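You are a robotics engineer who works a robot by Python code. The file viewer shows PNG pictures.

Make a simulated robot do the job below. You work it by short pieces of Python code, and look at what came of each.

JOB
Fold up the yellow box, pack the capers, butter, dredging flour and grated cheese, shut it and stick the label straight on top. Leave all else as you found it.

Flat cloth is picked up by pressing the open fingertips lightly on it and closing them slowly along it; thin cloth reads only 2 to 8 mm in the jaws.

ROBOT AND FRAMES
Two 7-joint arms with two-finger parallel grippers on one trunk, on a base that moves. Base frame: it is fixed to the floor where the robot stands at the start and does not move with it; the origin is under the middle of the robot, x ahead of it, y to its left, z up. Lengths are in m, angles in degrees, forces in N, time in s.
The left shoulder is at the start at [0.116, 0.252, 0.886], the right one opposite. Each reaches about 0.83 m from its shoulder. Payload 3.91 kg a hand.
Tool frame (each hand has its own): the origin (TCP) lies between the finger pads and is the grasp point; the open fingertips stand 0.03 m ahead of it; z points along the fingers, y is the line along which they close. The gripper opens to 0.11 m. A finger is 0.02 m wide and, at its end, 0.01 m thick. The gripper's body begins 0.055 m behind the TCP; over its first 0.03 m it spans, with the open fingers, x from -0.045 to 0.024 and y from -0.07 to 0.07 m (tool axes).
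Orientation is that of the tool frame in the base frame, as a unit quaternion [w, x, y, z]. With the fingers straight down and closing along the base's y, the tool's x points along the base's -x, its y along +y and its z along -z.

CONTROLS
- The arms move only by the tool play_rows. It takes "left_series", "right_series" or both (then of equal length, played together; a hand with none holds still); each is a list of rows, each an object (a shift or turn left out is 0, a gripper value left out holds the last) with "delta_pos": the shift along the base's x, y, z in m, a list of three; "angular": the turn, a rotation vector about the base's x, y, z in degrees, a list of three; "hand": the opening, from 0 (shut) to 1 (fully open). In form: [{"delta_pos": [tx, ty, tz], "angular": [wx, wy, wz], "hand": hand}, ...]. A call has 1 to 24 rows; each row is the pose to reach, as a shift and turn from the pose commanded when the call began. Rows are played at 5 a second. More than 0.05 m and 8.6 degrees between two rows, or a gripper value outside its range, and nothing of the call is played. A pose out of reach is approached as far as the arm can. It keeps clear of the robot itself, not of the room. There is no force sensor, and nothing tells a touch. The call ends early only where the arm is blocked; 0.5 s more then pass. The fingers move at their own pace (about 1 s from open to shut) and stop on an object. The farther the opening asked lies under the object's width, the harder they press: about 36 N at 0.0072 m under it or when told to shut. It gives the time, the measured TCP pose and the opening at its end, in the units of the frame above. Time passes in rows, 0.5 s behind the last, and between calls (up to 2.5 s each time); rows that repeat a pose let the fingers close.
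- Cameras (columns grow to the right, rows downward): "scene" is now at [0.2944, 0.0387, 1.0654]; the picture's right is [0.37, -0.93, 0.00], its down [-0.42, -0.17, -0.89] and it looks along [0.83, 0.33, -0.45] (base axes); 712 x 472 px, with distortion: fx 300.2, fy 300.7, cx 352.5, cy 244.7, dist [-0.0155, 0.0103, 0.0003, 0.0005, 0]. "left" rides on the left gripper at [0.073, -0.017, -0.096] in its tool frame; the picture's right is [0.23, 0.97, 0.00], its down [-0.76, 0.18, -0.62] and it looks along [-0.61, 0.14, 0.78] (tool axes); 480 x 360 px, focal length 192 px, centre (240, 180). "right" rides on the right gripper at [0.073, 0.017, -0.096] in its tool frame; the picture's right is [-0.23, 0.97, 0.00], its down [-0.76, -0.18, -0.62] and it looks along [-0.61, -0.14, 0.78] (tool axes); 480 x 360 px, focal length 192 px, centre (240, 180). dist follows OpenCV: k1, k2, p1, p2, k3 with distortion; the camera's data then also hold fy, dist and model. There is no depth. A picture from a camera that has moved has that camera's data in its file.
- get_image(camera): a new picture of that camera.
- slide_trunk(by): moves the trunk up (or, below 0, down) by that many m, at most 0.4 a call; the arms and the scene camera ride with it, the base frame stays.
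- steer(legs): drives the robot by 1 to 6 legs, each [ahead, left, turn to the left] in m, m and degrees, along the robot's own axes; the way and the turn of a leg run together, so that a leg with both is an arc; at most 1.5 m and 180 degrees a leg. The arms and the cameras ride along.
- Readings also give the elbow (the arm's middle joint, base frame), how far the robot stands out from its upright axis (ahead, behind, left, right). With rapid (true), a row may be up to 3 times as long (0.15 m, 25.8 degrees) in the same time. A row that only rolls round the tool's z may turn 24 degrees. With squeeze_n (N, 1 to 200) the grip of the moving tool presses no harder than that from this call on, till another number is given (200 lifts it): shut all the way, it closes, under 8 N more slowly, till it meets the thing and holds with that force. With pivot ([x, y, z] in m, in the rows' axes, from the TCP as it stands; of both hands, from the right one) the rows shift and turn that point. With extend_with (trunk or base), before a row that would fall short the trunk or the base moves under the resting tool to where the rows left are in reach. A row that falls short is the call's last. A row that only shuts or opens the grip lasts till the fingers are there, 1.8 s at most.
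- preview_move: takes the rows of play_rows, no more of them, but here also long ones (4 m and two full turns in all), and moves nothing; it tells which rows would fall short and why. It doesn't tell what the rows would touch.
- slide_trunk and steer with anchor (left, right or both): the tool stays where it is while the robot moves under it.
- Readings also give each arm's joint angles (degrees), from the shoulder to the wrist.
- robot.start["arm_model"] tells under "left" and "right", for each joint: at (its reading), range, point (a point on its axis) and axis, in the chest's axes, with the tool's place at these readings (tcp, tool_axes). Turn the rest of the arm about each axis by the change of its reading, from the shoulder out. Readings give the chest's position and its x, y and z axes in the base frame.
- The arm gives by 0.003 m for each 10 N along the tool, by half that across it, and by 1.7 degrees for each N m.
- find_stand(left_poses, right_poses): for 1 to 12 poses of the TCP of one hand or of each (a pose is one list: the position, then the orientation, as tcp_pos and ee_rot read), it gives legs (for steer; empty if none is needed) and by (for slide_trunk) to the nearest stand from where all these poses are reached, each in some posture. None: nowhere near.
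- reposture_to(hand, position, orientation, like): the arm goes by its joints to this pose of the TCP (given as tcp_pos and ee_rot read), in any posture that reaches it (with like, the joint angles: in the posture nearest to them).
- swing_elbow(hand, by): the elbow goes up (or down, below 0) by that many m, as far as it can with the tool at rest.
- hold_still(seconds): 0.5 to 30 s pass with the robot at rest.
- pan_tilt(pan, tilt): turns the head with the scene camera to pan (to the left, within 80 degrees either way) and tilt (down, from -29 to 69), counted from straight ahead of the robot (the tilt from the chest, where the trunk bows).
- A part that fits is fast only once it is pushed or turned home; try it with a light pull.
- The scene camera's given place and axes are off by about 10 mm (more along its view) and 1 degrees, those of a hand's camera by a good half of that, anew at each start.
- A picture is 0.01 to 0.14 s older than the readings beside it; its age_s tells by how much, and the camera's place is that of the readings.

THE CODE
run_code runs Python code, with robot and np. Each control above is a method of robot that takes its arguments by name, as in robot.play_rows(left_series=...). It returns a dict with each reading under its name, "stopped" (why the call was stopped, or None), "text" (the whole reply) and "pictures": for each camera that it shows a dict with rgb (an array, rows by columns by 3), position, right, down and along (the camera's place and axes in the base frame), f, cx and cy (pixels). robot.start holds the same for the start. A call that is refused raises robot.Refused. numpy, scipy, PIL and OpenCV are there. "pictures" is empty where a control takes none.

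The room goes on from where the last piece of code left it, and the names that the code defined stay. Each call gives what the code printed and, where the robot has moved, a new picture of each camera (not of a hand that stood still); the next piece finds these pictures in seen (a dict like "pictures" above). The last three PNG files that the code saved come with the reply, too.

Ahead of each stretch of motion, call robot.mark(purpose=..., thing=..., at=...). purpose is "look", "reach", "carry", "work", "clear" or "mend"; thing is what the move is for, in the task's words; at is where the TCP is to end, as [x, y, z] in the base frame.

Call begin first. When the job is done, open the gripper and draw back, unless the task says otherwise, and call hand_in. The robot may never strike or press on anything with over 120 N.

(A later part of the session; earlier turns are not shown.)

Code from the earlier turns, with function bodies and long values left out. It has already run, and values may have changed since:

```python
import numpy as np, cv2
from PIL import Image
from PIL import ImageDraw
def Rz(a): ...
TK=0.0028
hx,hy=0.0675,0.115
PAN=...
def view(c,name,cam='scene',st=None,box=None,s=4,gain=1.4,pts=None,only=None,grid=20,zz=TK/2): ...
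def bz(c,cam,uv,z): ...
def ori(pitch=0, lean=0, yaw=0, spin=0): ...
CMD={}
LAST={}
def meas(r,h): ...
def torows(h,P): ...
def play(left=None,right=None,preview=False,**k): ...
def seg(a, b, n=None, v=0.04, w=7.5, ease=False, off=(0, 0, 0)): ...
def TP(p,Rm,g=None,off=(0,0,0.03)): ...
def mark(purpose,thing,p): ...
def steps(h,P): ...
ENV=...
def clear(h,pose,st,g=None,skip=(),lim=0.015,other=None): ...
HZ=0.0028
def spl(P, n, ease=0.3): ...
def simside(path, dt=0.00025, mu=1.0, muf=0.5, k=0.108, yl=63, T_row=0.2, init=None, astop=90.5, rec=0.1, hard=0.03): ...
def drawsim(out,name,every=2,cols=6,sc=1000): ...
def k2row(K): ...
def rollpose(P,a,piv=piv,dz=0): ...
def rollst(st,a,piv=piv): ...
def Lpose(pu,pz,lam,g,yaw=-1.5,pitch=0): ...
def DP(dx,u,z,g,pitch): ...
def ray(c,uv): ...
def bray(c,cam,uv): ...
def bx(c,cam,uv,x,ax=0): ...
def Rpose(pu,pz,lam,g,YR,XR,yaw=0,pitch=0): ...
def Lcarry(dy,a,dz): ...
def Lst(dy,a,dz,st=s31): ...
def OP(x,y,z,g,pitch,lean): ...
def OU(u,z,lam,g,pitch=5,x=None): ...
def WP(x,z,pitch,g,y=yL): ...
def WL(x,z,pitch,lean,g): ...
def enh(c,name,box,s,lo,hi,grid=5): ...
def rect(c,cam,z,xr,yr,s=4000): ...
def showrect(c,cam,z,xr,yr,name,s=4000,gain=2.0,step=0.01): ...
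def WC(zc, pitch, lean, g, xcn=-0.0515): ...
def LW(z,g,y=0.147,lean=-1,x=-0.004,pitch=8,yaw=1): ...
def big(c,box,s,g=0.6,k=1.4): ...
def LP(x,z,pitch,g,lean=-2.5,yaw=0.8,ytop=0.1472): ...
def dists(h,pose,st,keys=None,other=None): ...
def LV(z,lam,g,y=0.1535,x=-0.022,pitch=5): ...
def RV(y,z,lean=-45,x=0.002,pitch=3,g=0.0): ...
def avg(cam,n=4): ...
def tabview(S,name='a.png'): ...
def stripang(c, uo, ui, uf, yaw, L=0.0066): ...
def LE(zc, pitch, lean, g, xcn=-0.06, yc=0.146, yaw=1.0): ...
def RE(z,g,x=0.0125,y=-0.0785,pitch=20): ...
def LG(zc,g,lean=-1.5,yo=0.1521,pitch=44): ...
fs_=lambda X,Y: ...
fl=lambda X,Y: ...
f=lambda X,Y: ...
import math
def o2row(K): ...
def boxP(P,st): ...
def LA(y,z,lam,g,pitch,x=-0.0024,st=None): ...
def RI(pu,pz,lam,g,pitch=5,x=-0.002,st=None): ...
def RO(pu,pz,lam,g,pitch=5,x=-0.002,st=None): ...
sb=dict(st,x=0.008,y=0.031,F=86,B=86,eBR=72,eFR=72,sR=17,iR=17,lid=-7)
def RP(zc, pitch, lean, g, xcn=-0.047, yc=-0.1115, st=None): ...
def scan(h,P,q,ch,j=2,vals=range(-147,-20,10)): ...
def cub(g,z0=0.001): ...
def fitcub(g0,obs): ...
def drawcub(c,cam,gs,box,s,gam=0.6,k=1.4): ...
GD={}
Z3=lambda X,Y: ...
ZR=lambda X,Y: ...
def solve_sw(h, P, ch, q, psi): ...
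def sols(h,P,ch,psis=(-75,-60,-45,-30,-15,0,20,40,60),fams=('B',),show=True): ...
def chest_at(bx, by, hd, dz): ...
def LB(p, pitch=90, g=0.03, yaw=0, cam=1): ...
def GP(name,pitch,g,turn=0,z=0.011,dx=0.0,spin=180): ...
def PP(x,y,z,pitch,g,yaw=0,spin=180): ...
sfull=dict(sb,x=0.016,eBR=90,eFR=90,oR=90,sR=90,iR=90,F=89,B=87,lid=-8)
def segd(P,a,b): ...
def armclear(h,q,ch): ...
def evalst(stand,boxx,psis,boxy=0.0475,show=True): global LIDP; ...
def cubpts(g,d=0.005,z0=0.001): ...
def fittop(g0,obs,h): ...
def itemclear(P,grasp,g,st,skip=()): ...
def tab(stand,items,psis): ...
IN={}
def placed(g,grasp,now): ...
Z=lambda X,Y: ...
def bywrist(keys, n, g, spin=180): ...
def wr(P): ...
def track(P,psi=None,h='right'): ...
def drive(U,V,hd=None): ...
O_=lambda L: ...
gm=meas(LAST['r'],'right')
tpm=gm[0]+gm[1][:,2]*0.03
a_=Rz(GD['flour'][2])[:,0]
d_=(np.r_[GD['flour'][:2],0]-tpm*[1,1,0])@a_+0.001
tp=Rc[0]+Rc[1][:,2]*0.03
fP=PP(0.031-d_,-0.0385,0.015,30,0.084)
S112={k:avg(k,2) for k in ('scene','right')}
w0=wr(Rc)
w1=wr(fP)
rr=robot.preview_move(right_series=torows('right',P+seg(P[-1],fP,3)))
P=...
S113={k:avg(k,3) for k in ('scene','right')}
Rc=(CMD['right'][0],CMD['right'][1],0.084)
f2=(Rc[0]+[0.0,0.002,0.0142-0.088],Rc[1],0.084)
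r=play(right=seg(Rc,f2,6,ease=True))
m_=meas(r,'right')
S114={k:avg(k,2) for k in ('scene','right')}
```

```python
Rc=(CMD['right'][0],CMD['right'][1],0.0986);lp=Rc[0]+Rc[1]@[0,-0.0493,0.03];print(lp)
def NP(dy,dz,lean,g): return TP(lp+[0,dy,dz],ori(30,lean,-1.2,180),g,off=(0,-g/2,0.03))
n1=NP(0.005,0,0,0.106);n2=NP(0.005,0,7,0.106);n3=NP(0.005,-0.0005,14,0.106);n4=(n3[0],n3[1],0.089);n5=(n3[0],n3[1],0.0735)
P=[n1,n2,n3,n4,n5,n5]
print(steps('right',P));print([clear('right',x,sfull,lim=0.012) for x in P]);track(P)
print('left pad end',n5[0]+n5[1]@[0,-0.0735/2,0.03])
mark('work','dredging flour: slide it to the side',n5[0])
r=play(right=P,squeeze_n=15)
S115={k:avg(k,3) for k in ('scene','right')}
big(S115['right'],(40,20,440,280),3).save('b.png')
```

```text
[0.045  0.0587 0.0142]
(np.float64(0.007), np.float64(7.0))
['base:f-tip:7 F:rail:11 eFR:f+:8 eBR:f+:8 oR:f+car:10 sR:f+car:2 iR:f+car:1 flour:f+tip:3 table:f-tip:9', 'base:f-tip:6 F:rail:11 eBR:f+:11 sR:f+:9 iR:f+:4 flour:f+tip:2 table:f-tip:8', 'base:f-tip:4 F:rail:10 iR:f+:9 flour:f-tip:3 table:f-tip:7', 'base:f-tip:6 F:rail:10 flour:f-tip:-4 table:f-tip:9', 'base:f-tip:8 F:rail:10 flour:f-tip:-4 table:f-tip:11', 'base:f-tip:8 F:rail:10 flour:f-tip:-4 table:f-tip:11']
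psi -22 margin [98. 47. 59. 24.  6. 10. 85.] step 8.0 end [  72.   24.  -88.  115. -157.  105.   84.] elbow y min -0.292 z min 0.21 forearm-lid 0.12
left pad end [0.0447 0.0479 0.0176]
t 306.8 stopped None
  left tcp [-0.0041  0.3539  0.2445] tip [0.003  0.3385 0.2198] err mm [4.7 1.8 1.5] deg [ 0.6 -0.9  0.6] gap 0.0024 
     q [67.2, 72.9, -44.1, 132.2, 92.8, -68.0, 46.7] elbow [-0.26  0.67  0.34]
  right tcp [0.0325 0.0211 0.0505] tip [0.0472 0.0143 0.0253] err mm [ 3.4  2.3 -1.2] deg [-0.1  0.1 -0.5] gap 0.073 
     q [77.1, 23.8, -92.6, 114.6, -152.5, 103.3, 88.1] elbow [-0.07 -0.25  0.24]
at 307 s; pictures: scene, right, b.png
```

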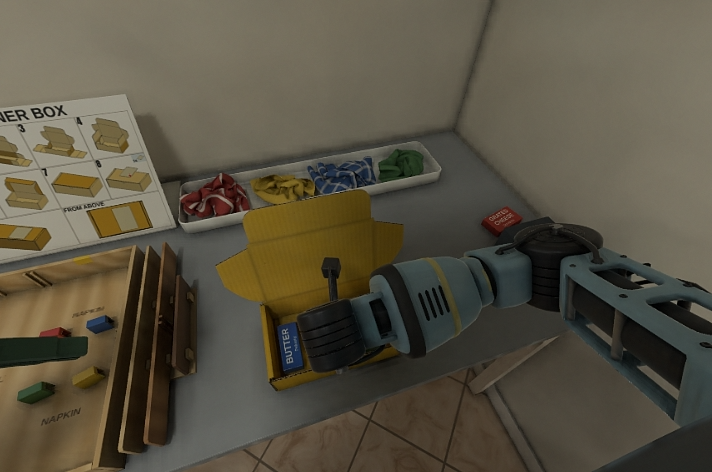

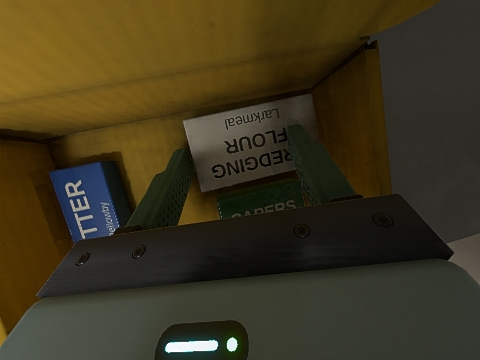

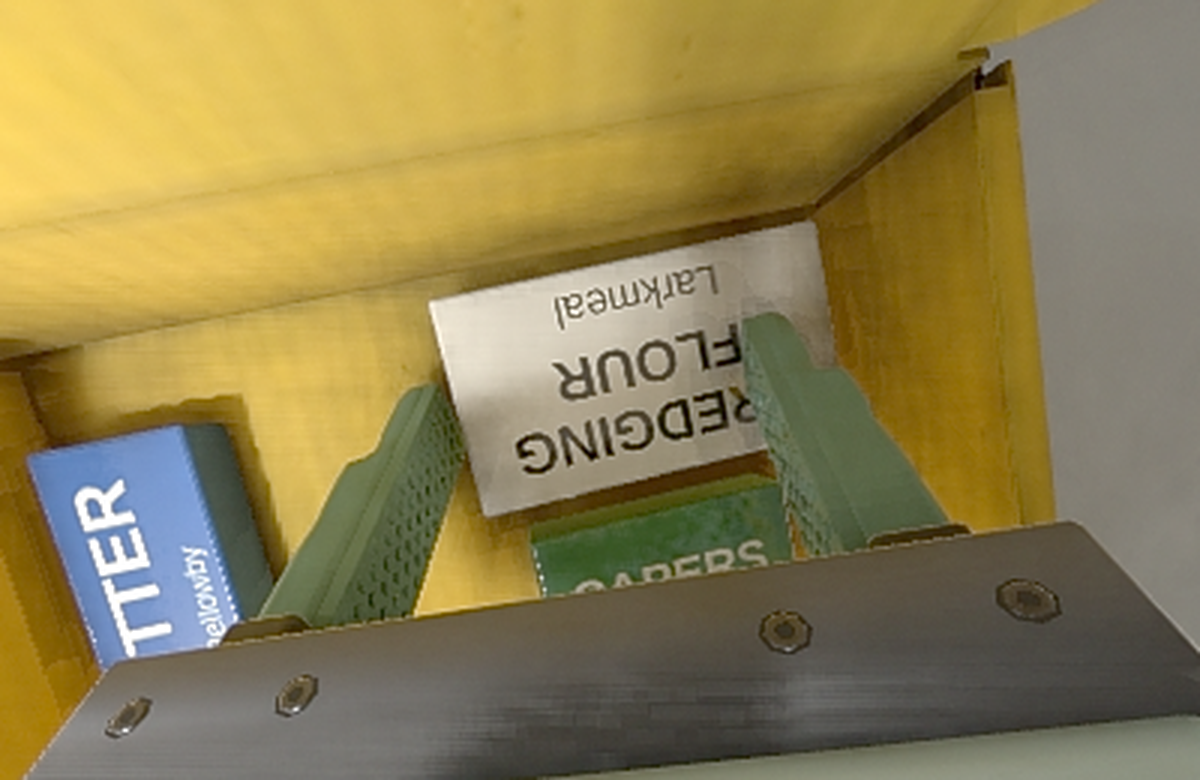

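```python
c=S115['right'];Z3=lambda X,Y:(40+X/3-.5,20+Y/3-.5)
tob=lambda p:(Rz(-sb['yaw'])@(p-[sb['x'],sb['y'],0])).round(4)
print('flour',[tob(bz(c,'right',Z3(*uv),0.023)) for uv in [(429,300),(814,221),(484,518)]])
print('butter',[tob(bz(c,'right',Z3(*uv),0.024)) for uv in [(27,455),(181,424),(237,615)]])
print('floor corners',[tob(bz(c,'right',Z3(*uv),0.004)) for uv in [(815,207),(47,440)]],'strip R',[tob(bz(c,'right',Z3(*uv),0.069)) for uv in [(977,88),(1014,86)]])
IN['flour'][1]-=0.0095;ENV['flour']=cubpts(IN['flour'])
Rc=(CMD['right'][0],CMD['right'][1],0.082);tp=Rc[0]+Rc[1][:,2]*0.03;yc_=GD['cheese'][2]
cpre=TP([0.172,-0.432,0.085],ori(8,0,yc_,180),0.104)
K=[Rc,TP(tp+[-0.002,0.003,0.03],ori(30,11,-1,180),.082),TP(tp+[-0.010,-0.004,0.070],ori(30,6,0,180),.084),TP([0.03,-0.09,0.115],ori(29,0,4,180),.095),TP([0.05,-0.21,0.12],ori(24,0,9,180),.104),TP([0.125,-0.35,0.118],ori(14,0,13,180),.104),cpre]
P=spl(K,16,ease=0.5);print(steps('right',P));print([clear('right',x,sfull,lim=0.02) for x in P])
g1=GP('cheese',6,0.104,z=0.009);track(P+[g1]);print(clear('right',g1,sfull,lim=0.02))
```

```text
flour [array([ 0.0579, -0.0013,  0.023 ]), array([ 0.06  , -0.1018,  0.023 ]), array([ 0.0023, -0.0021,  0.023 ])]
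butter [array([0.0399, 0.0956, 0.024 ]), array([0.0401, 0.0614, 0.024 ]), array([-0.008 ,  0.0621,  0.024 ])]
floor corners [array([ 0.068 , -0.1131,  0.004 ]), array([0.0444, 0.1054, 0.004 ])] strip R [array([ 0.0674, -0.1105,  0.069 ]), array([ 0.0667, -0.1178,  0.069 ])]
(np.float64(0.045), np.float64(3.5))
['flour:f-tip:10', '', '', '', '', '', '', '', '', '', '', '', '', '', '', '']
psi -16 margin [89. 48. 56.  5. 13. 11. 82.] step 16.0 end [  73.   51.  -52.   48. -109.   76.  -23.] elbow y min -0.447 z min 0.24 forearm-lid 0.126
disp:rail:13 cheese:f-tip:9 table:f-tip:8
at 307 s; pictures: none, as the robot has not moved
```

```python
mark('reach','grated cheese',g1[0])
r=play(right=P,squeeze_n=200)
S116={k:avg(k,3) for k in ('scene','right')}
drawcub(S116['right'],'right',[GD['cheese']],(0,0,480,360),2.6).save('b.png')
```

```text
t 310.5 stopped None
  left tcp [-0.004   0.3538  0.2446] tip [0.0031 0.3384 0.2199] err mm [4.8 1.8 1.6] deg [ 0.6 -0.9  0.6] gap 0.0024 
     q [67.2, 72.9, -44.1, 132.2, 92.7, -68.0, 46.7] elbow [-0.26  0.67  0.34]
  right tcp [ 0.1708 -0.4331  0.1147] tip [ 0.1748 -0.4321  0.085 ] err mm [ 2.8 -0.  -0. ] deg [-0.1 -0.  -0.2] gap 0.1031 
     q [95.8, 62.8, -88.1, 64.0, -89.4, 70.7, -12.8] elbow [-0.16 -0.42  0.37]
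at 310 s; pictures: scene, right, b.png
```

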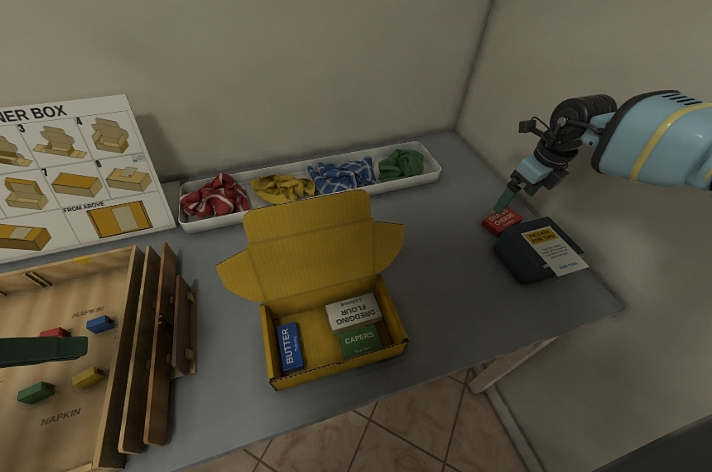

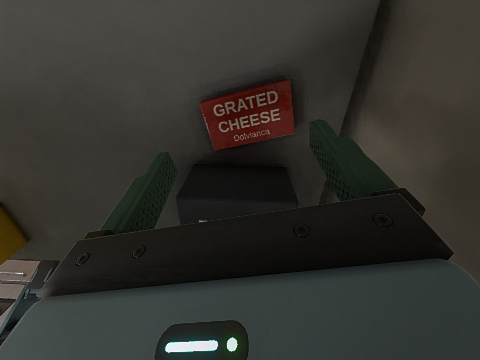

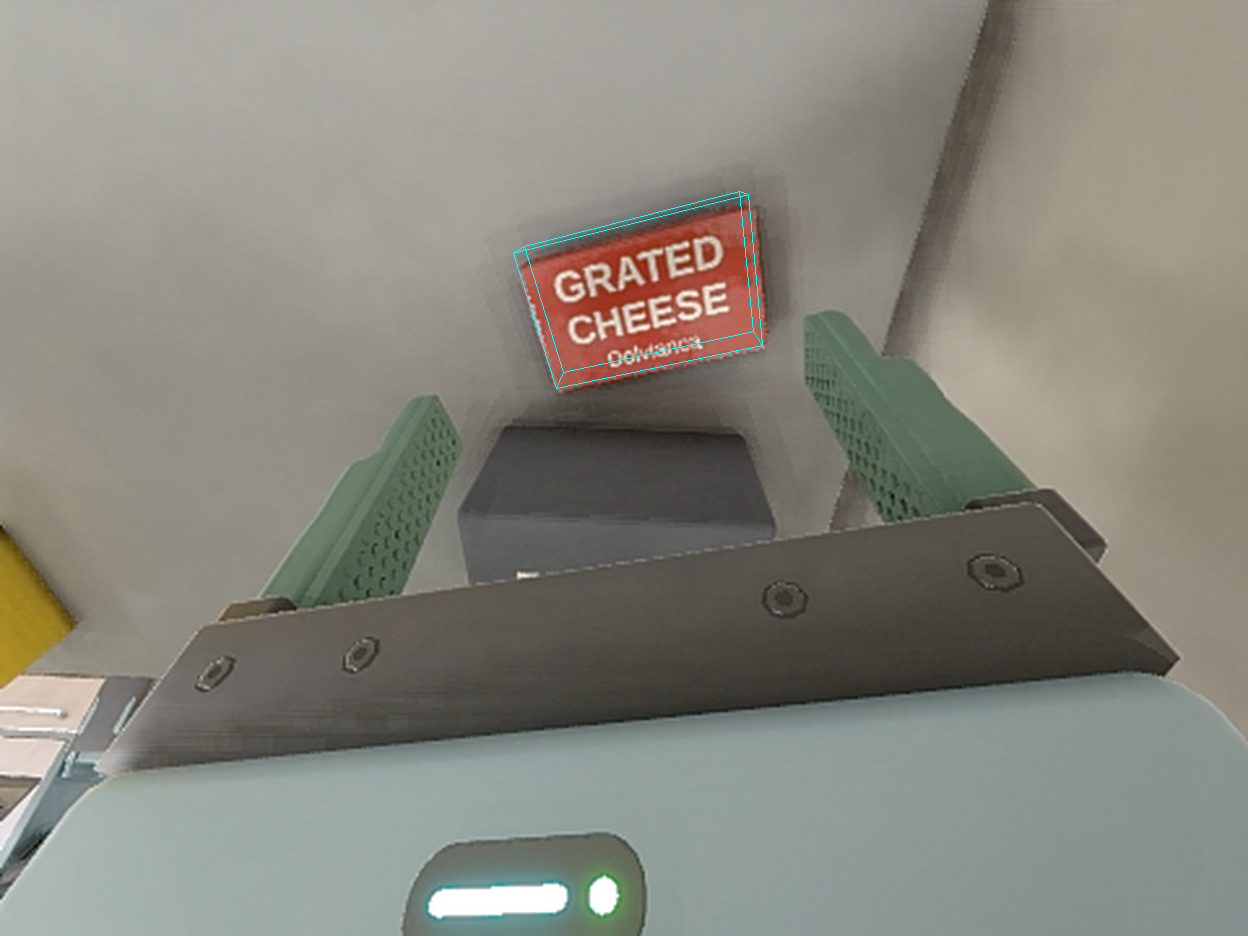

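```python
c=S116['right'];O_=lambda L:[(c,'right',k,Z(*uv)) for k,uv in L]
GD['cheese']=fittop(GD['cheese'],O_([((1,1,1),(517,267)),((1,-1,1),(757,205)),((-1,-1,1),(766,349)),((-1,1,1),(560,394))]),0.020);ENV['cheese']=cubpts(GD['cheese'])
Rc=(CMD['right'][0],CMD['right'][1],0.104)
g1=GP('cheese',6,0.104,z=0.009);g1=(g1[0]+[-0.002,0,0],g1[1],0.104);ap=g1[0]-g1[1][:,2]*0.04
P=spl([Rc,(ap,g1[1],0.104),g1],5,ease=0.6)
print([clear('right',x,sfull,lim=0.02) for x in P])
r=play(right=P+[(g1[0],g1[1],0.104),(g1[0],g1[1],0.072)],squeeze_n=15)
S117={k:avg(k,2) for k in ('scene','right')}
drawcub(S117['right'],'right',[GD['cheese']],(0,0,480,360),2.2).save('b.png')
```

```text
[ 0.1791 -0.4415 15.5167  0.0527  0.0886] [0.2, -0.2, -0.7, 0.2, 0.9, 0.1, -0.3, -0.1]
['', '', 'cheese:f+tip:18', 'cheese:f+tip:7 table:f-tip:19', 'disp:rail:13 cheese:f+tip:7 table:f-tip:8']
t 313.1 stopped None
  left tcp [-0.0041  0.3539  0.2445] tip [0.003  0.3385 0.2198] err mm [4.7 1.8 1.5] deg [ 0.6 -0.9  0.6] gap 0.0024 
     q [67.2, 72.8, -44.1, 132.2, 92.7, -68.0, 46.7] elbow [-0.26  0.67  0.34]
  right tcp [ 0.1779 -0.4402  0.0376] tip [ 0.181  -0.4394  0.0078] err mm [ 3.8  2.1 -1.2] deg [-0.1 -0.2 -0. ] gap 0.0882 
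     q [88.0, 54.7, -87.9, 49.1, -87.1, 64.9, -20.7] elbow [-0.13 -0.39  0.33]
at 313 s; pictures: scene, right, b.png
```

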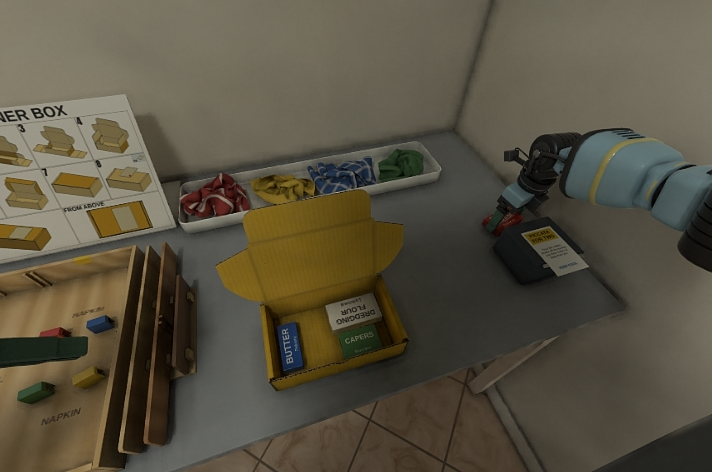

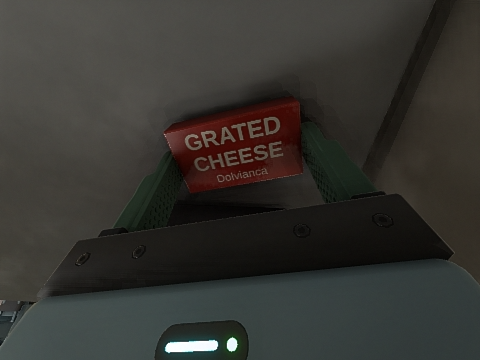

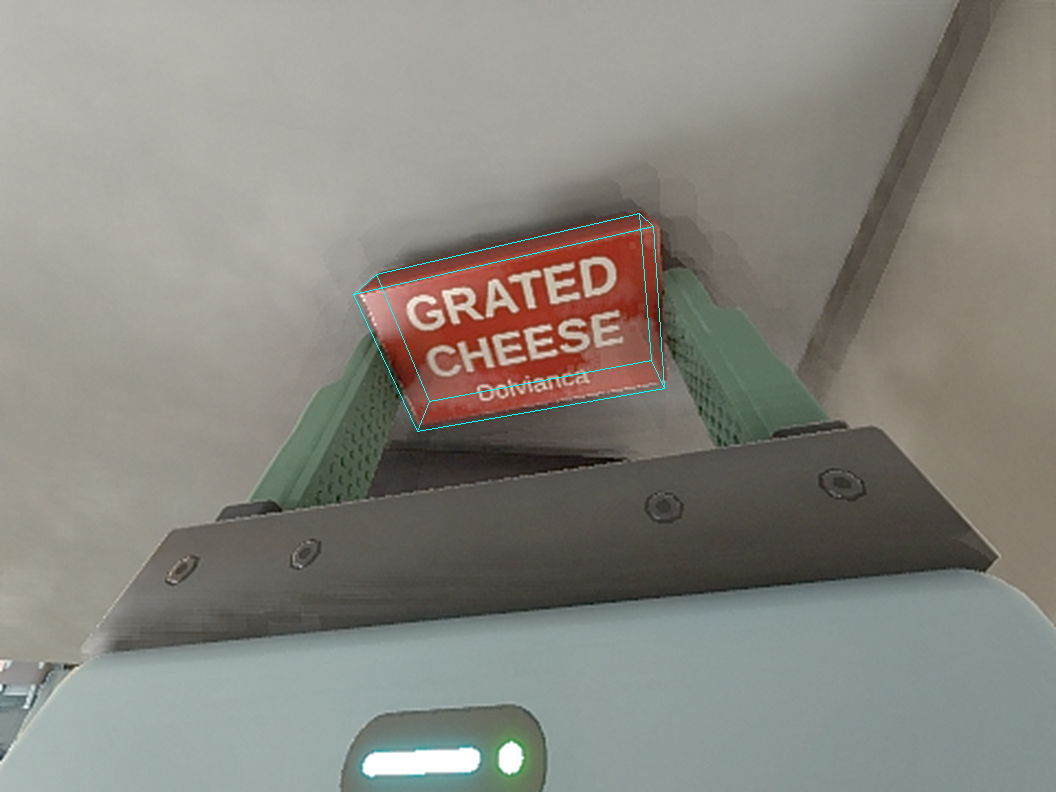

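```python
gm=meas(LAST['r'],'right');tpm=gm[0]+gm[1][:,2]*0.03;a_=Rz(GD['cheese'][2])[:,0];d_=(np.r_[GD['cheese'][:2],0]-tpm*[1,1,0])@a_;GD['cheese'][:2]=(tpm+a_*d_)[:2];print('offset',d_,tpm)
Rc=(CMD['right'][0],CMD['right'][1],0.072);w0=wr(Rc);y0=GD['cheese'][2]
cP=PP(0.001,0.033-d_,0.0108,6,0.072,yaw=90);w1=wr(cP)+[-0.003,-0.001,0];print(w0,w1)
P=bywrist([(0,w0[0],w0[1],0.009,y0,6),(1,w0[0]+0.002,w0[1]+0.002,0.030,y0+1,6),(2,w0[0]+0.003,w0[1]+0.015,0.062,y0+6,6),(4,0.14,-0.375,0.105,y0+22,6),(8,0.05,-0.265,0.115,y0+55,6),(12,0.0,-0.135,0.11,87,6),(16,w1[0]-0.002,w1[1]-0.035,0.104,88.8,6),(17,w1[0]-0.001,w1[1]-0.009,0.094,88.8,6),(18,w1[0],w1[1],0.080,88.8,6)],18,0.072)
print(steps('right',P));track(P+[cP]);print(itemclear(P+seg(P[-1],cP,3),gm,GD['cheese'],sfull,skip=('cheese','base')));ENV.pop('cheese',None)
print([clear('right',(x[0],x[1],0.089),sfull,lim=0.02) for x in P+seg(P[-1],cP,3)])
```

```text
offset -0.0023784779624830173 [ 0.181  -0.4394  0.0078]
[ 0.155  -0.4476  0.2278] [0.0153 0.0589 0.2296]
(np.float64(0.043), np.float64(9.1))
psi 9 margin [ 57.  43.  37.  19.  60.  43. 143.] step 10.0 end [ 100.   20. -110.  103. -104.   63.   -1.] elbow y min -0.444 z min 0.34 forearm-lid 0.044
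['disp:20', 'disp:18', 'disp:9', 'disp:24', 'disp:30', 'disp:39', 'F:50', 'F:50', 'F:50', 'F:50', 'dR:47', 'sR:39', 'sR:33', 'sR:32', 'F:38', 'lid:37', 'F:30', 'F:24', 'F:24', 'flour:4', 'flour:3']
['', '', '', '', '', '', '', '', '', '', '', '', '', '', '', '', '', 'F:f-tip:16 lid:f+:20', 'F:f-:12 B:f+:15 lid:f+:14', 'F:f-:9 B:f+:11 lid:f+:11', 'base:f+tip:7 F:f-:10 B:f+:9 lid:f+:10 butter:f-tip:19 table:f-tip:10']
at 313 s; pictures: none, as the robot has not moved
```

```python
P=bywrist([(0,w0[0],w0[1],0.009,y0,6),(1,w0[0]+0.004,w0[1]+0.002,0.032,y0+1,6),(2,w0[0]+0.008,w0[1]+0.014,0.065,y0+5,6),(4,0.15,-0.375,0.108,y0+19,6),(8,0.055,-0.27,0.115,y0+50,6),(12,0.0,-0.135,0.11,86,6),(16,w1[0]-0.002,w1[1]-0.035,0.104,88.8,6),(17,w1[0]-0.001,w1[1]-0.009,0.094,88.8,6),(18,w1[0],w1[1],0.080,88.8,6)],18,0.072)
print(steps('right',P));print(itemclear(P,gm,GD['cheese'],sfull,skip=('cheese','base')))
mark('carry','grated cheese',cP[0])
r=play(right=P)
S118={k:avg(k,3) for k in ('scene','right')}
view(S118['right'],'b.png','right',sfull,None,2.6,1.8,only=('base','F','B','iL','iR','oR','lid'))
```

```text
(np.float64(0.043), np.float64(8.3))
['disp:22', 'disp:23', 'disp:18', 'disp:31', 'disp:35', 'disp:39', 'F:50', 'F:50', 'F:50', 'F:50', 'dR:46', 'sR:39', 'sR:33', 'sR:32', 'F:38', 'lid:37', 'F:30', 'F:24']
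t 317.2 stopped None
  left tcp [-0.0041  0.3538  0.2441] tip [0.0029 0.3384 0.2194] err mm [4.7 1.7 1.1] deg [ 0.6 -0.8  0.6] gap 0.0024 
     q [67.1, 72.8, -44.2, 132.1, 92.7, -67.9, 46.7] elbow [-0.26  0.67  0.34]
  right tcp [0.0202 0.0802 0.1102] tip [0.0202 0.0833 0.0804] err mm [4.5 1.5 0.4] deg [-0.1 -0.  -0.1] gap 0.0882 
     q [95.8, 23.6, -93.6, 107.9, -103.9, 79.5, -2.0] elbow [-0.03 -0.24  0.33]
at 317 s; pictures: scene, right, b.png
```

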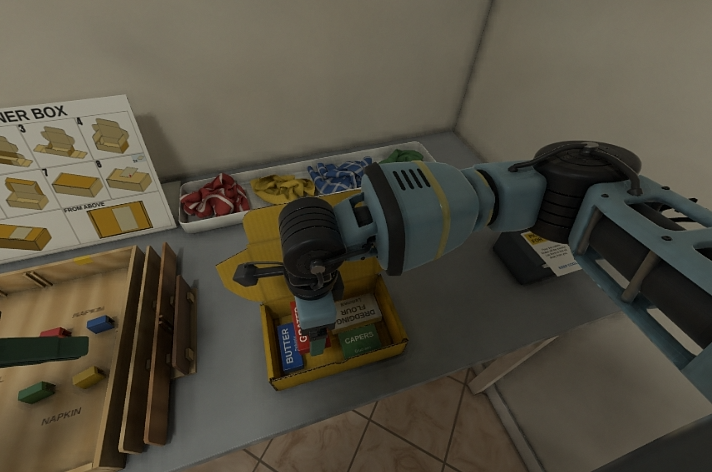

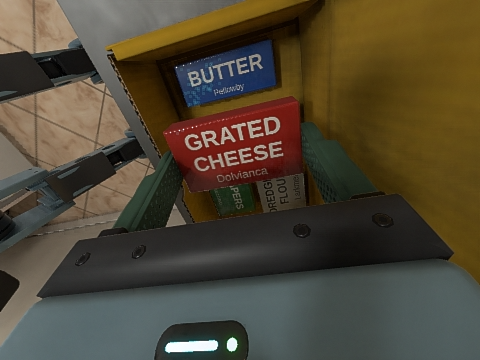

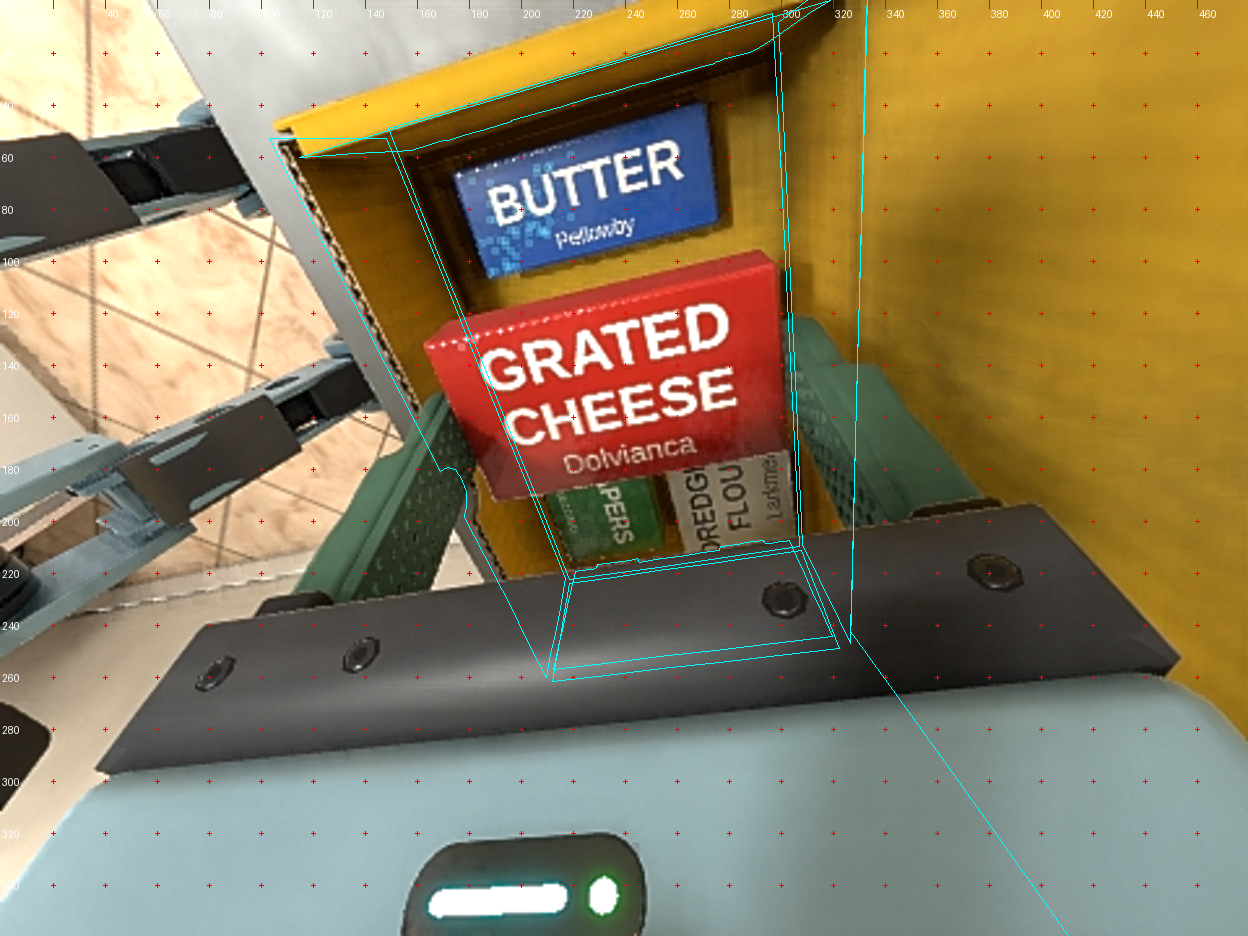

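```python
c=S118['right'];zt=0.0804+(0.021-0.0078)
print('butter right edge',[tob(bz(c,'right',uv,0.024)) for uv in [(187,106.5),(276,83.5)]],'left',[tob(bz(c,'right',uv,0.024)) for uv in [(174,65),(271,39)]])
print('cheese left edge',[tob(bz(c,'right',uv,zt)) for uv in [(163,132.5),(298,101)]],'right',[tob(bz(c,'right',uv,zt)) for uv in [(189,192),(303,172)]])
print('wall',[tob(bz(c,'right',uv,0.069)) for uv in [(116,59),(200,34.5)]])
print('capers front',[tob(bz(c,'right',uv,0.023)) for uv in [(210.5,190),(218.5,216)]],'back',[tob(bz(c,'right',uv,0.023)) for uv in [(249,183),(254,210)]])
```

```text
butter right edge [array([-0.0439,  0.0626,  0.024 ]), array([0.0412, 0.0637, 0.024 ])] left [array([-0.0422,  0.0972,  0.024 ]), array([0.0413, 0.0964, 0.024 ])]
cheese left edge [array([-0.042 ,  0.061 ,  0.0936]), array([0.0451, 0.0616, 0.0936])] right [array([-0.043 ,  0.0115,  0.0936]), array([0.0456, 0.0118, 0.0936])]
wall [array([-0.0633,  0.1073,  0.069 ]), array([-0.0053,  0.107 ,  0.069 ])]
capers front [array([-0.0524, -0.0375,  0.023 ]), array([-0.0552, -0.0819,  0.023 ])] back [array([-0.0035, -0.0369,  0.023 ]), array([-0.0056, -0.0807,  0.023 ])]
at 317 s; pictures: none, as the robot has not moved
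```

```python
Rc=(CMD['right'][0],CMD['right'][1],0.072)
c2=(Rc[0]+[0.0,-0.0035,0.0100-0.080],Rc[1],0.072)
P=spl([Rc,(Rc[0]+[0,-0.0035,-0.025],Rc[1],0.072),c2],6,ease=0.9)
r=play(right=P)
if r['stopped']: CMD['right']=meas(r,'right')
m_=meas(r,'right');IN['cheese']=placed(GD['cheese'],gm,m_);print(IN['cheese'].round(4));ENV['cheese']=cubpts(IN['cheese'])
S119={k:avg(k,2) for k in ('scene','right')}
big(S119['right'],(40,0,440,280),3).save('b.png')
```

```text
t 318.6 stopped None
  left tcp [-0.0043  0.3538  0.2448] tip [0.0028 0.3383 0.2201] err mm [4.5 1.7 1.8] deg [ 0.6 -0.9  0.6] gap 0.0024 
     q [67.1, 72.8, -44.2, 132.1, 92.7, -67.9, 46.7] elbow [-0.26  0.67  0.34]
  right tcp [0.0195 0.0776 0.0419] tip [0.0196 0.0807 0.0121] err mm [3.8 2.3 2.1] deg [ 0.  -0.1  0. ] gap 0.0882 
     q [89.4, 22.8, -97.5, 102.7, -110.8, 73.8, -4.4] elbow [-0.04 -0.24  0.3 ]
[ 0.0195  0.0783 88.8426  0.0527  0.0886  0.02    0.004 ]
at 319 s; pictures: scene, right, b.png
```

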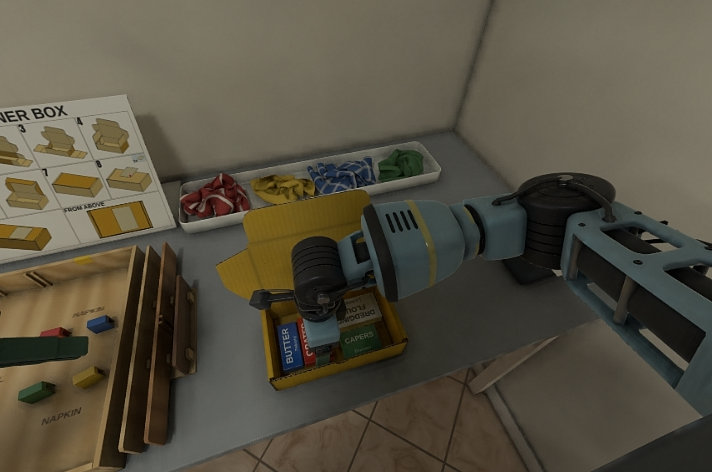

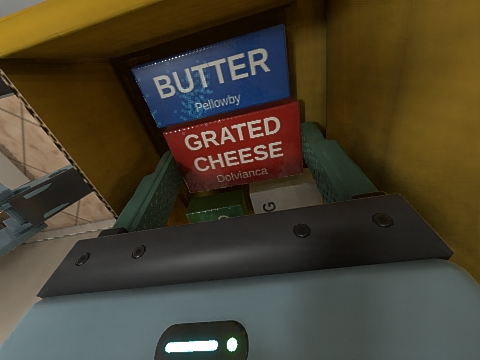

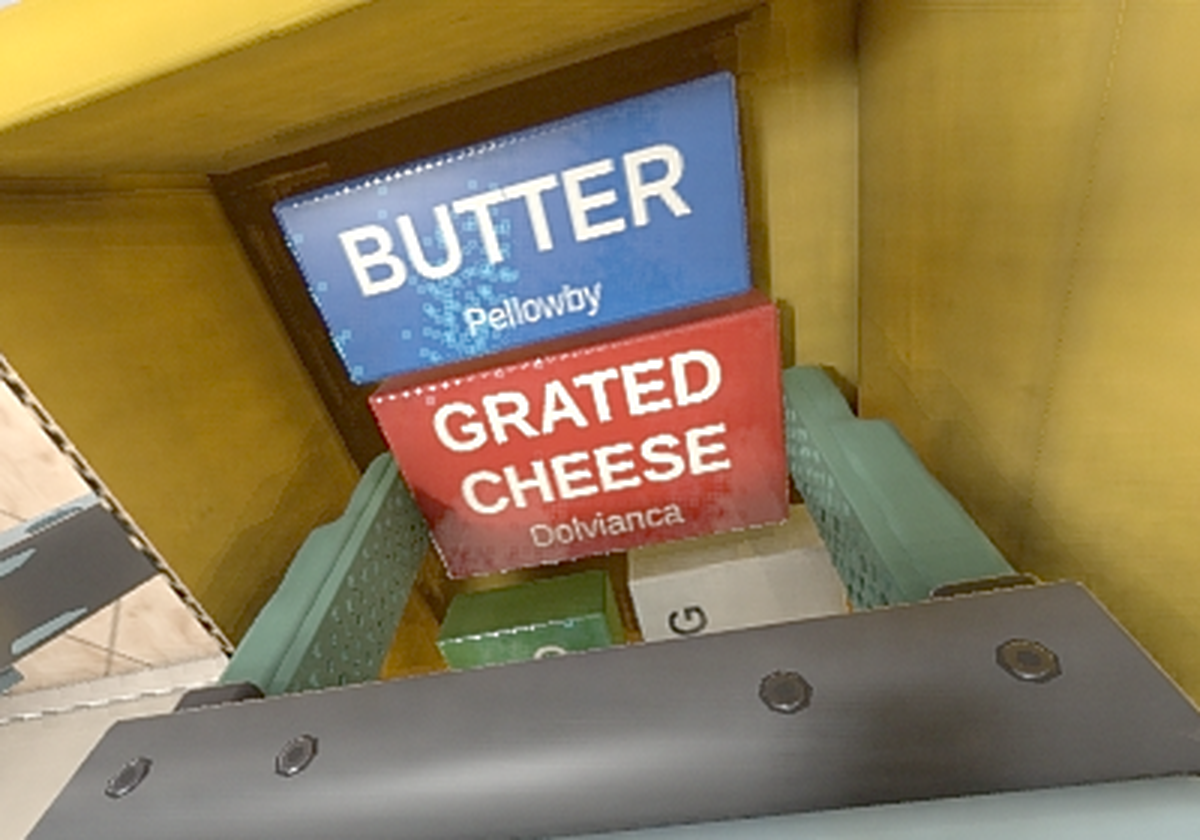

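```python
def chain2(path,polyf,base,L,k,q0,mu=1.0,model=0,slide=None,walls=None,T_row=0.2,dt=2.5e-4,rec=0.2,stop=141,I=(1.5e-4,2e-5),Dm=(6e-3,2e-3),grav=0.0):
    # two links; slide: stiffness (N/m) if the first "link" is a slider along +z instead of a hinge
    r=0.0014;q=[q0,0.];pl=[q0,0.];v=[0.,0.];path=np.array(path,float);n=int((len(path)-1)*T_row/dt)+int(0.3/dt);anch={};out=[];kc=12000.
    tt=np.arange(len(path))*T_row;TS=np.arange(n)*dt;PP=np.array([np.interp(TS,tt,path[:,j]) for j in range(path.shape[1])]).T.tolist();prev=None;mx=[0.,0.]
    for it in range(n):
        if slide: an=[0,q[1]];J=[(-L[0],q[0]),(0.,q[0])]
        else: an=[q[0],q[0]+q[1]];J=[base,(base[0]+L[0]*math.cos(q[0]),base[1]+L[0]*math.sin(q[0]))]
        J.append((J[1][0]+L[1]*math.cos(an[1]),J[1][1]+L[1]*math.sin(an[1])))
        tau=[0.,0.];F=[[0.,0.] for _ in range(3)];new={}
        def app(key,j,p,nrm,pen,vo,m,slot):
            if slide: vx,vz=0.,v[0]
            else: vx,vz=-v[0]*(p[1]-J[0][1]),v[0]*(p[0]-J[0][0])
            if j: vx-=v[1]*(p[1]-J[1][1]);vz+=v[1]*(p[0]-J[1][0])
            vx-=vo[0];vz-=vo[1];t=(-nrm[1],nrm[0]);fn=max(0.,kc*pen-3*(vx*nrm[0]+vz*nrm[1]))
            ft=anch.get(key,0.)-0.5*kc*(vx*t[0]+vz*t[1])*dt;ft=max(-m*fn,min(m*fn,ft));new[key]=ft
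            fx=fn*nrm[0]+ft*t[0];fz=fn*nrm[1]+ft*t[1]
            tau[0]+=fz if slide else (p[0]-J[0][0])*fz-(p[1]-J[0][1])*fx
            if j: tau[1]+=(p[0]-J[1][0])*fz-(p[1]-J[1][1])*fx
            F[slot][0]+=fx;F[slot][1]+=fz
        polys=polyf(PP[it])+(walls or [])
        if prev is None: prev=polys
        for fi,po in enumerate(polys):
            m=mu if fi<len(polys)-len(walls or []) else 0.7;slot=min(fi,2);N=len(po);ar=sum(po[i][0]*po[(i+1)%N][1]-po[(i+1)%N][0]*po[i][1] for i in range(N));sgn=-1 if ar>0 else 1
            vel=[((a[0]-b[0])/dt,(a[1]-b[1])/dt) for a,b in zip(po,prev[fi])]
            for vi,p in enumerate(po):
                for j in (0,1):
                    c,s=math.cos(an[j]),math.sin(an[j]);dx,dz=p[0]-J[j][0],p[1]-J[j][1];al=dx*c+dz*s;d=dx*s-dz*c
                    if 0<al<L[j] and -0.002<d<r: app((fi,vi,j),j,p,(-s,c),r-d,vel[vi],m,slot)
            for j in (1,2):
                p=J[j]
                for e in range(N):
                    a,b=po[e],po[(e+1)%N];ex,ez_=b[0]-a[0],b[1]-a[1];l=math.hypot(ex,ez_);ex/=l;ez_/=l;nx,nz=-ez_*sgn,ex*sgn
                    al=(p[0]-a[0])*ex+(p[1]-a[1])*ez_;d=(p[0]-a[0])*nx+(p[1]-a[1])*nz
                    if 0<al<l and -0.0005<d<r: app((fi,'e',e,j),j-1,p,(nx,nz),r-d,vel[e],m,slot)
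        prev=polys;anch=new
        if q[1]>math.radians(stop): tau[1]-=10*(q[1]-math.radians(stop))
        if not slide and q[0]>math.pi: tau[0]-=40*(q[0]-math.pi)
        for j in (0,1):
            z0=q0 if j==0 else 0.;mx[j]=max(mx[j],q[j]-z0)
            if not (slide and j==0): pl[j]=z0+(max(0.55*mx[j],mx[j]-1.08) if model==0 else max(0,mx[j]-1.08))
            kk=slide*(0.45 if model==0 else 1) if slide and j==0 else k[j];Ij=0.015 if slide and j==0 else I[j];D=0.5 if slide and j==0 else Dm[j]
            v[j]=(v[j]+dt*(tau[j]-kk*(q[j]-pl[j]))/Ij)/(1+dt*D/Ij)
        for j in (0,1): q[j]+=v[j]*dt
        if it%int(round(rec/dt))==0 or it==n-1: out.append((it*dt,list(q),J,polys,F,list(pl)))
    return out
def drawc(out,name,org,size,cols=7,sc=1100,slide=False):
    Wd,Hh=int(size[0]*sc),int(size[1]*sc);im=Image.new('RGB',(Wd*cols,Hh*((len(out)+cols-1)//cols)),'white');d=ImageDraw.Draw(im)
    for i,(t,q,J,polys,F,pl) in enumerate(out):
        ox,oy=(i%cols)*Wd,(i//cols)*Hh;f=lambda p:(ox+(p[0]-org[0])*sc,oy+Hh-(p[1]-org[1])*sc)
        for po in polys: d.polygon([f(p) for p in po],outline=(0,120,0))
        d.line([f(p) for p in J],fill=(200,130,0),width=3);Fs=np.sum(F[:2],axis=0)
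        d.text((ox+2,oy+2),'t%.1f %.0f / %.0f F %.1f %.1f'%(t,q[0]*1000 if slide else np.degrees(q[0])-90,np.degrees(q[1]),*Fs),fill='black')
    im.save(name)
# flap plane: x=w outward, z=v toward the robot; row: inner tip corner (w,v), finger direction angle
def flappoly(x):
    w,v,a=x;a=math.radians(a);e=(math.cos(a),math.sin(a));t=(math.sin(a),-math.cos(a))
    return [[(w+e[0]*s+t[0]*b,v+e[1]*s+t[1]*b) for s,b in [(0,0),(0.017,0),(0.018,-0.005),(0.07,-0.005),(0.07,0.026),(0.018,0.026),(0.017,0.021),(0,0.021)]]]
def arcpath(r0=0.0565,dv=0):
    out=[(0.052,-0.024,45),(0.047,-0.013,45)];c=np.array([0.0105,0.0115])
    for ph,dl in ((14,0.004),(30,0.007),(46,0.008)): out.append((r0*np.cos(np.radians(ph))-c[0],r0*np.sin(np.radians(ph))-c[1]+dl,45))
    for ph,dl in ((66,0.007),(88,0.005),(110,0.002),(130,-0.002),(145,-0.008)): out.append((0.041*np.cos(np.radians(ph)),0.041*np.sin(np.radians(ph))+dl,45))
    return np.array(out)
FP=arcpath();print(FP.round(3))
o=chain2(FP,flappoly,None,(0.05,0.0565),(0,0.098),0.0,slide=13);drawc(o,'a.png',(-0.055,-0.045),(0.19,0.18),cols=6,slide=True)
for mu,model,dw,dv in [(1,0,0,0),(1,1,0,0),(0.6,0,0,0),(0.6,1,0,0),(1.5,0,0,0),(1,0,0.004,0.004),(1,0,-0.004,-0.004),(1,0,0.004,-0.004),(1,0,-0.004,0.004),(0.7,0,-0.004,0.004)]:
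    o=chain2(FP+[dw,dv,0],flappoly,None,(0.05,0.0565),(0,0.098),0.0,slide=13,mu=mu,model=model);print(mu,model,dw,dv,[(round(x[1][0]*1000),round(np.degrees(x[1][1]))) for x in o[1:]])
```

```text
[[ 0.052 -0.024 45.   ]
 [ 0.047 -0.013 45.   ]
 [ 0.044  0.006 45.   ]
 [ 0.038  0.024 45.   ]
 [ 0.029  0.037 45.   ]
 [ 0.017  0.044 45.   ]
 [ 0.001  0.046 45.   ]
 [-0.014  0.041 45.   ]
 [-0.026  0.029 45.   ]
 [-0.034  0.016 45.   ]]
1 0 0 0 [(-1, 0), (3, 15), (7, 31), (9, 47), (8, 68), (5, 90), (2, 112), (-2, 132), (-18, 137), (-20, 135), (-20, 135)]
1 1 0 0 [(-1, 0), (3, 15), (7, 31), (9, 46), (8, 67), (5, 90), (2, 112), (-2, 132), (-18, 138), (-19, 136), (-19, 136)]
0.6 0 0 0 [(-2, 0), (4, 15), (7, 30), (9, 47), (9, 67), (7, 90), (4, 113), (-12, 124), (-34, 125), (-20, 67), (-19, 67)]
0.6 1 0 0 [(-1, 0), (4, 15), (7, 30), (9, 46), (9, 67), (6, 90), (3, 112), (-11, 125), (-26, 130), (-27, 129), (-27, 129)]
1.5 0 0 0 [(9, 17), (10, 16), (14, 31), (15, 47), (14, 64), (11, 90), (8, 115), (3, 139), (-11, 144), (-11, 144), (-11, 144)]
1 0 0.004 0.004 [(0, 0), (4, 15), (8, 30), (9, 46), (8, 65), (5, 85), (0, 104), (-7, 121), (-16, 132), (-16, 132), (-16, 132)]
1 0 -0.004 -0.004 [(1, 4), (7, 18), (12, 32), (14, 48), (13, 68), (12, 97), (12, 128), (-6, 136), (-26, 137), (-27, 136), (-27, 136)]
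1 0 0.004 -0.004 [(0, 0), (2, 10), (3, 28), (4, 44), (2, 63), (-1, 85), (-6, 105), (-12, 122), (-21, 134), (-21, 134), (-21, 134)]
1 0 -0.004 0.004 [(0, 12), (11, 22), (17, 34), (20, 50), (19, 69), (18, 97), (18, 126), (2, 135), (-18, 137), (-19, 135), (-19, 135)]
0.7 0 -0.004 0.004 [(8, 6), (17, 17), (22, 31), (24, 46), (24, 65), (23, 98), (16, 125), (-8, 128), (-42, 119), (-45, 117), (-45, 117)]
at 319 s; pictures: a.png
```

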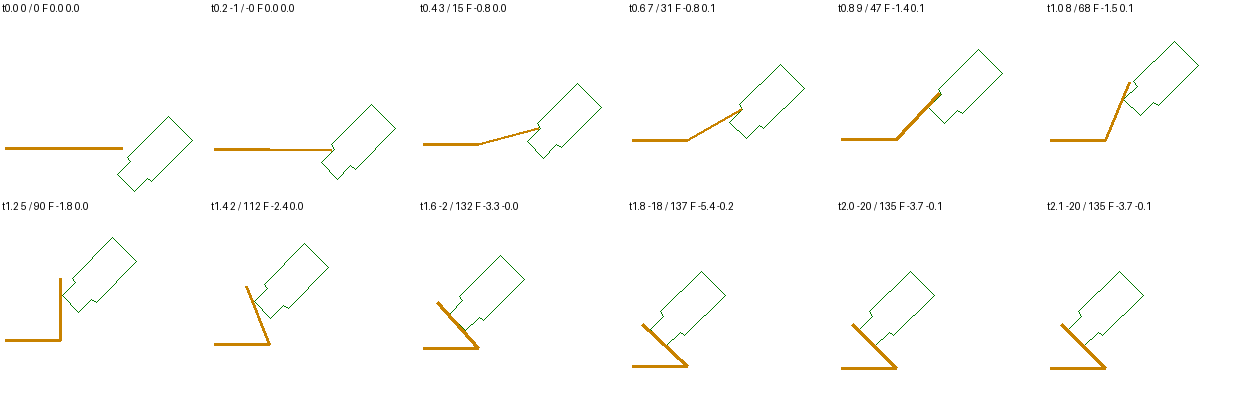

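```python
import inspect
for k,v in PAN.items(): print(k,v[0],v[1],v[2],np.round(v[3],4).tolist())
print(hx,HZ,TK)
S120={c:avg(c,3) for c in ('scene','left','right')}
view(S120['scene'],'a.png','scene',sfull,box=(200,100,560,400),s=3,gain=1.3,only=['F','B','lid','tuck','dL','dR','fL','fR'])
big(S120['right'],(0,0,480,360),2).save('b.png')
big(S120['left'],(0,0,480,360),2).save('c.png')
```

```text
base None None None [[-0.0675, -0.115], [0.0675, -0.115], [0.0675, 0.115], [-0.0675, 0.115]]
F base (-0.0675, 0) (0, 1, 0) [[-0.0675, -0.1124], [-0.0675, 0.1124], [-0.1328, 0.1124], [-0.1328, 0.0105], [-0.1328, 0.0105], [-0.1276, 0.0091], [-0.1237, 0.0052], [-0.1223, 0.0], [-0.1237, -0.0052], [-0.1276, -0.0091], [-0.1328, -0.0105], [-0.1328, -0.1124]]
B base (0.0675, 0) (0, -1, 0) [[0.0675, -0.1124], [0.1335, -0.1124], [0.1335, 0.1124], [0.0675, 0.1124]]
lid B (0.1335, 0) (0, -1, 0) [[0.1335, -0.104], [0.264, -0.104], [0.264, 0.104], [0.1335, 0.104]]
tuck lid (0.264, 0) (0, -1, 0) [[0.264, -0.1], [0.304, -0.1], [0.3109, -0.0986], [0.3167, -0.0947], [0.3206, -0.0889], [0.322, -0.082], [0.322, 0.082], [0.3206, 0.0889], [0.3167, 0.0947], [0.3109, 0.0986], [0.304, 0.1], [0.264, 0.1]]
eFL F (0, 0.1124) (1, 0, 0) [[-0.0695, 0.1124], [-0.0695, 0.176], [-0.115, 0.176], [-0.1275, 0.151], [-0.129, 0.1124]]
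eBL B (0, 0.1124) (1, 0, 0) [[0.0695, 0.1124], [0.0695, 0.176], [0.115, 0.176], [0.1285, 0.151], [0.13, 0.1124]]
oL base (0, 0.115) (1, 0, 0) [[-0.068, 0.115], [0.068, 0.115], [0.068, 0.18], [-0.068, 0.18]]
sL oL (0, 0.18) (1, 0, 0) [[-0.065, 0.18], [0.065, 0.18], [0.065, 0.1865], [-0.065, 0.1865]]
iL sL (0, 0.1865) (1, 0, 0) [[-0.065, 0.1865], [0.065, 0.1865], [0.0615, 0.251], [0.049, 0.251], [0.048, 0.254], [0.024, 0.254], [0.023, 0.251], [-0.023, 0.251], [-0.024, 0.254], [-0.048, 0.254], [-0.049, 0.251], [-0.0615, 0.251]]
dL lid (0, 0.104) (1, 0, 0) [[0.135, 0.104], [0.139, 0.118], [0.15, 0.132], [0.17, 0.147], [0.195, 0.1605], [0.237, 0.1605], [0.258, 0.104]]
eFR F (0, -0.1124) (-1, 0, 0) [[-0.0695, -0.1124], [-0.0695, -0.176], [-0.115, -0.176], [-0.1275, -0.151], [-0.129, -0.1124]]
eBR B (0, -0.1124) (-1, 0, 0) [[0.0695, -0.1124], [0.0695, -0.176], [0.115, -0.176], [0.1285, -0.151], [0.13, -0.1124]]
oR base (0, -0.115) (-1, 0, 0) [[-0.068, -0.115], [0.068, -0.115], [0.068, -0.18], [-0.068, -0.18]]
sR oR (0, -0.18) (-1, 0, 0) [[-0.065, -0.18], [0.065, -0.18], [0.065, -0.1865], [-0.065, -0.1865]]
iR sR (0, -0.1865) (-1, 0, 0) [[-0.065, -0.1865], [0.065, -0.1865], [0.0615, -0.251], [0.049, -0.251], [0.048, -0.254], [0.024, -0.254], [0.023, -0.251], [-0.023, -0.251], [-0.024, -0.254], [-0.048, -0.254], [-0.049, -0.251], [-0.0615, -0.251]]
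dR lid (0, -0.104) (-1, 0, 0) [[0.135, -0.104], [0.139, -0.118], [0.15, -0.132], [0.17, -0.147], [0.195, -0.1605], [0.237, -0.1605], [0.258, -0.104]]
0.0675 0.0028 0.0028
at 319 s; pictures: a.png, b.png, c.png
```

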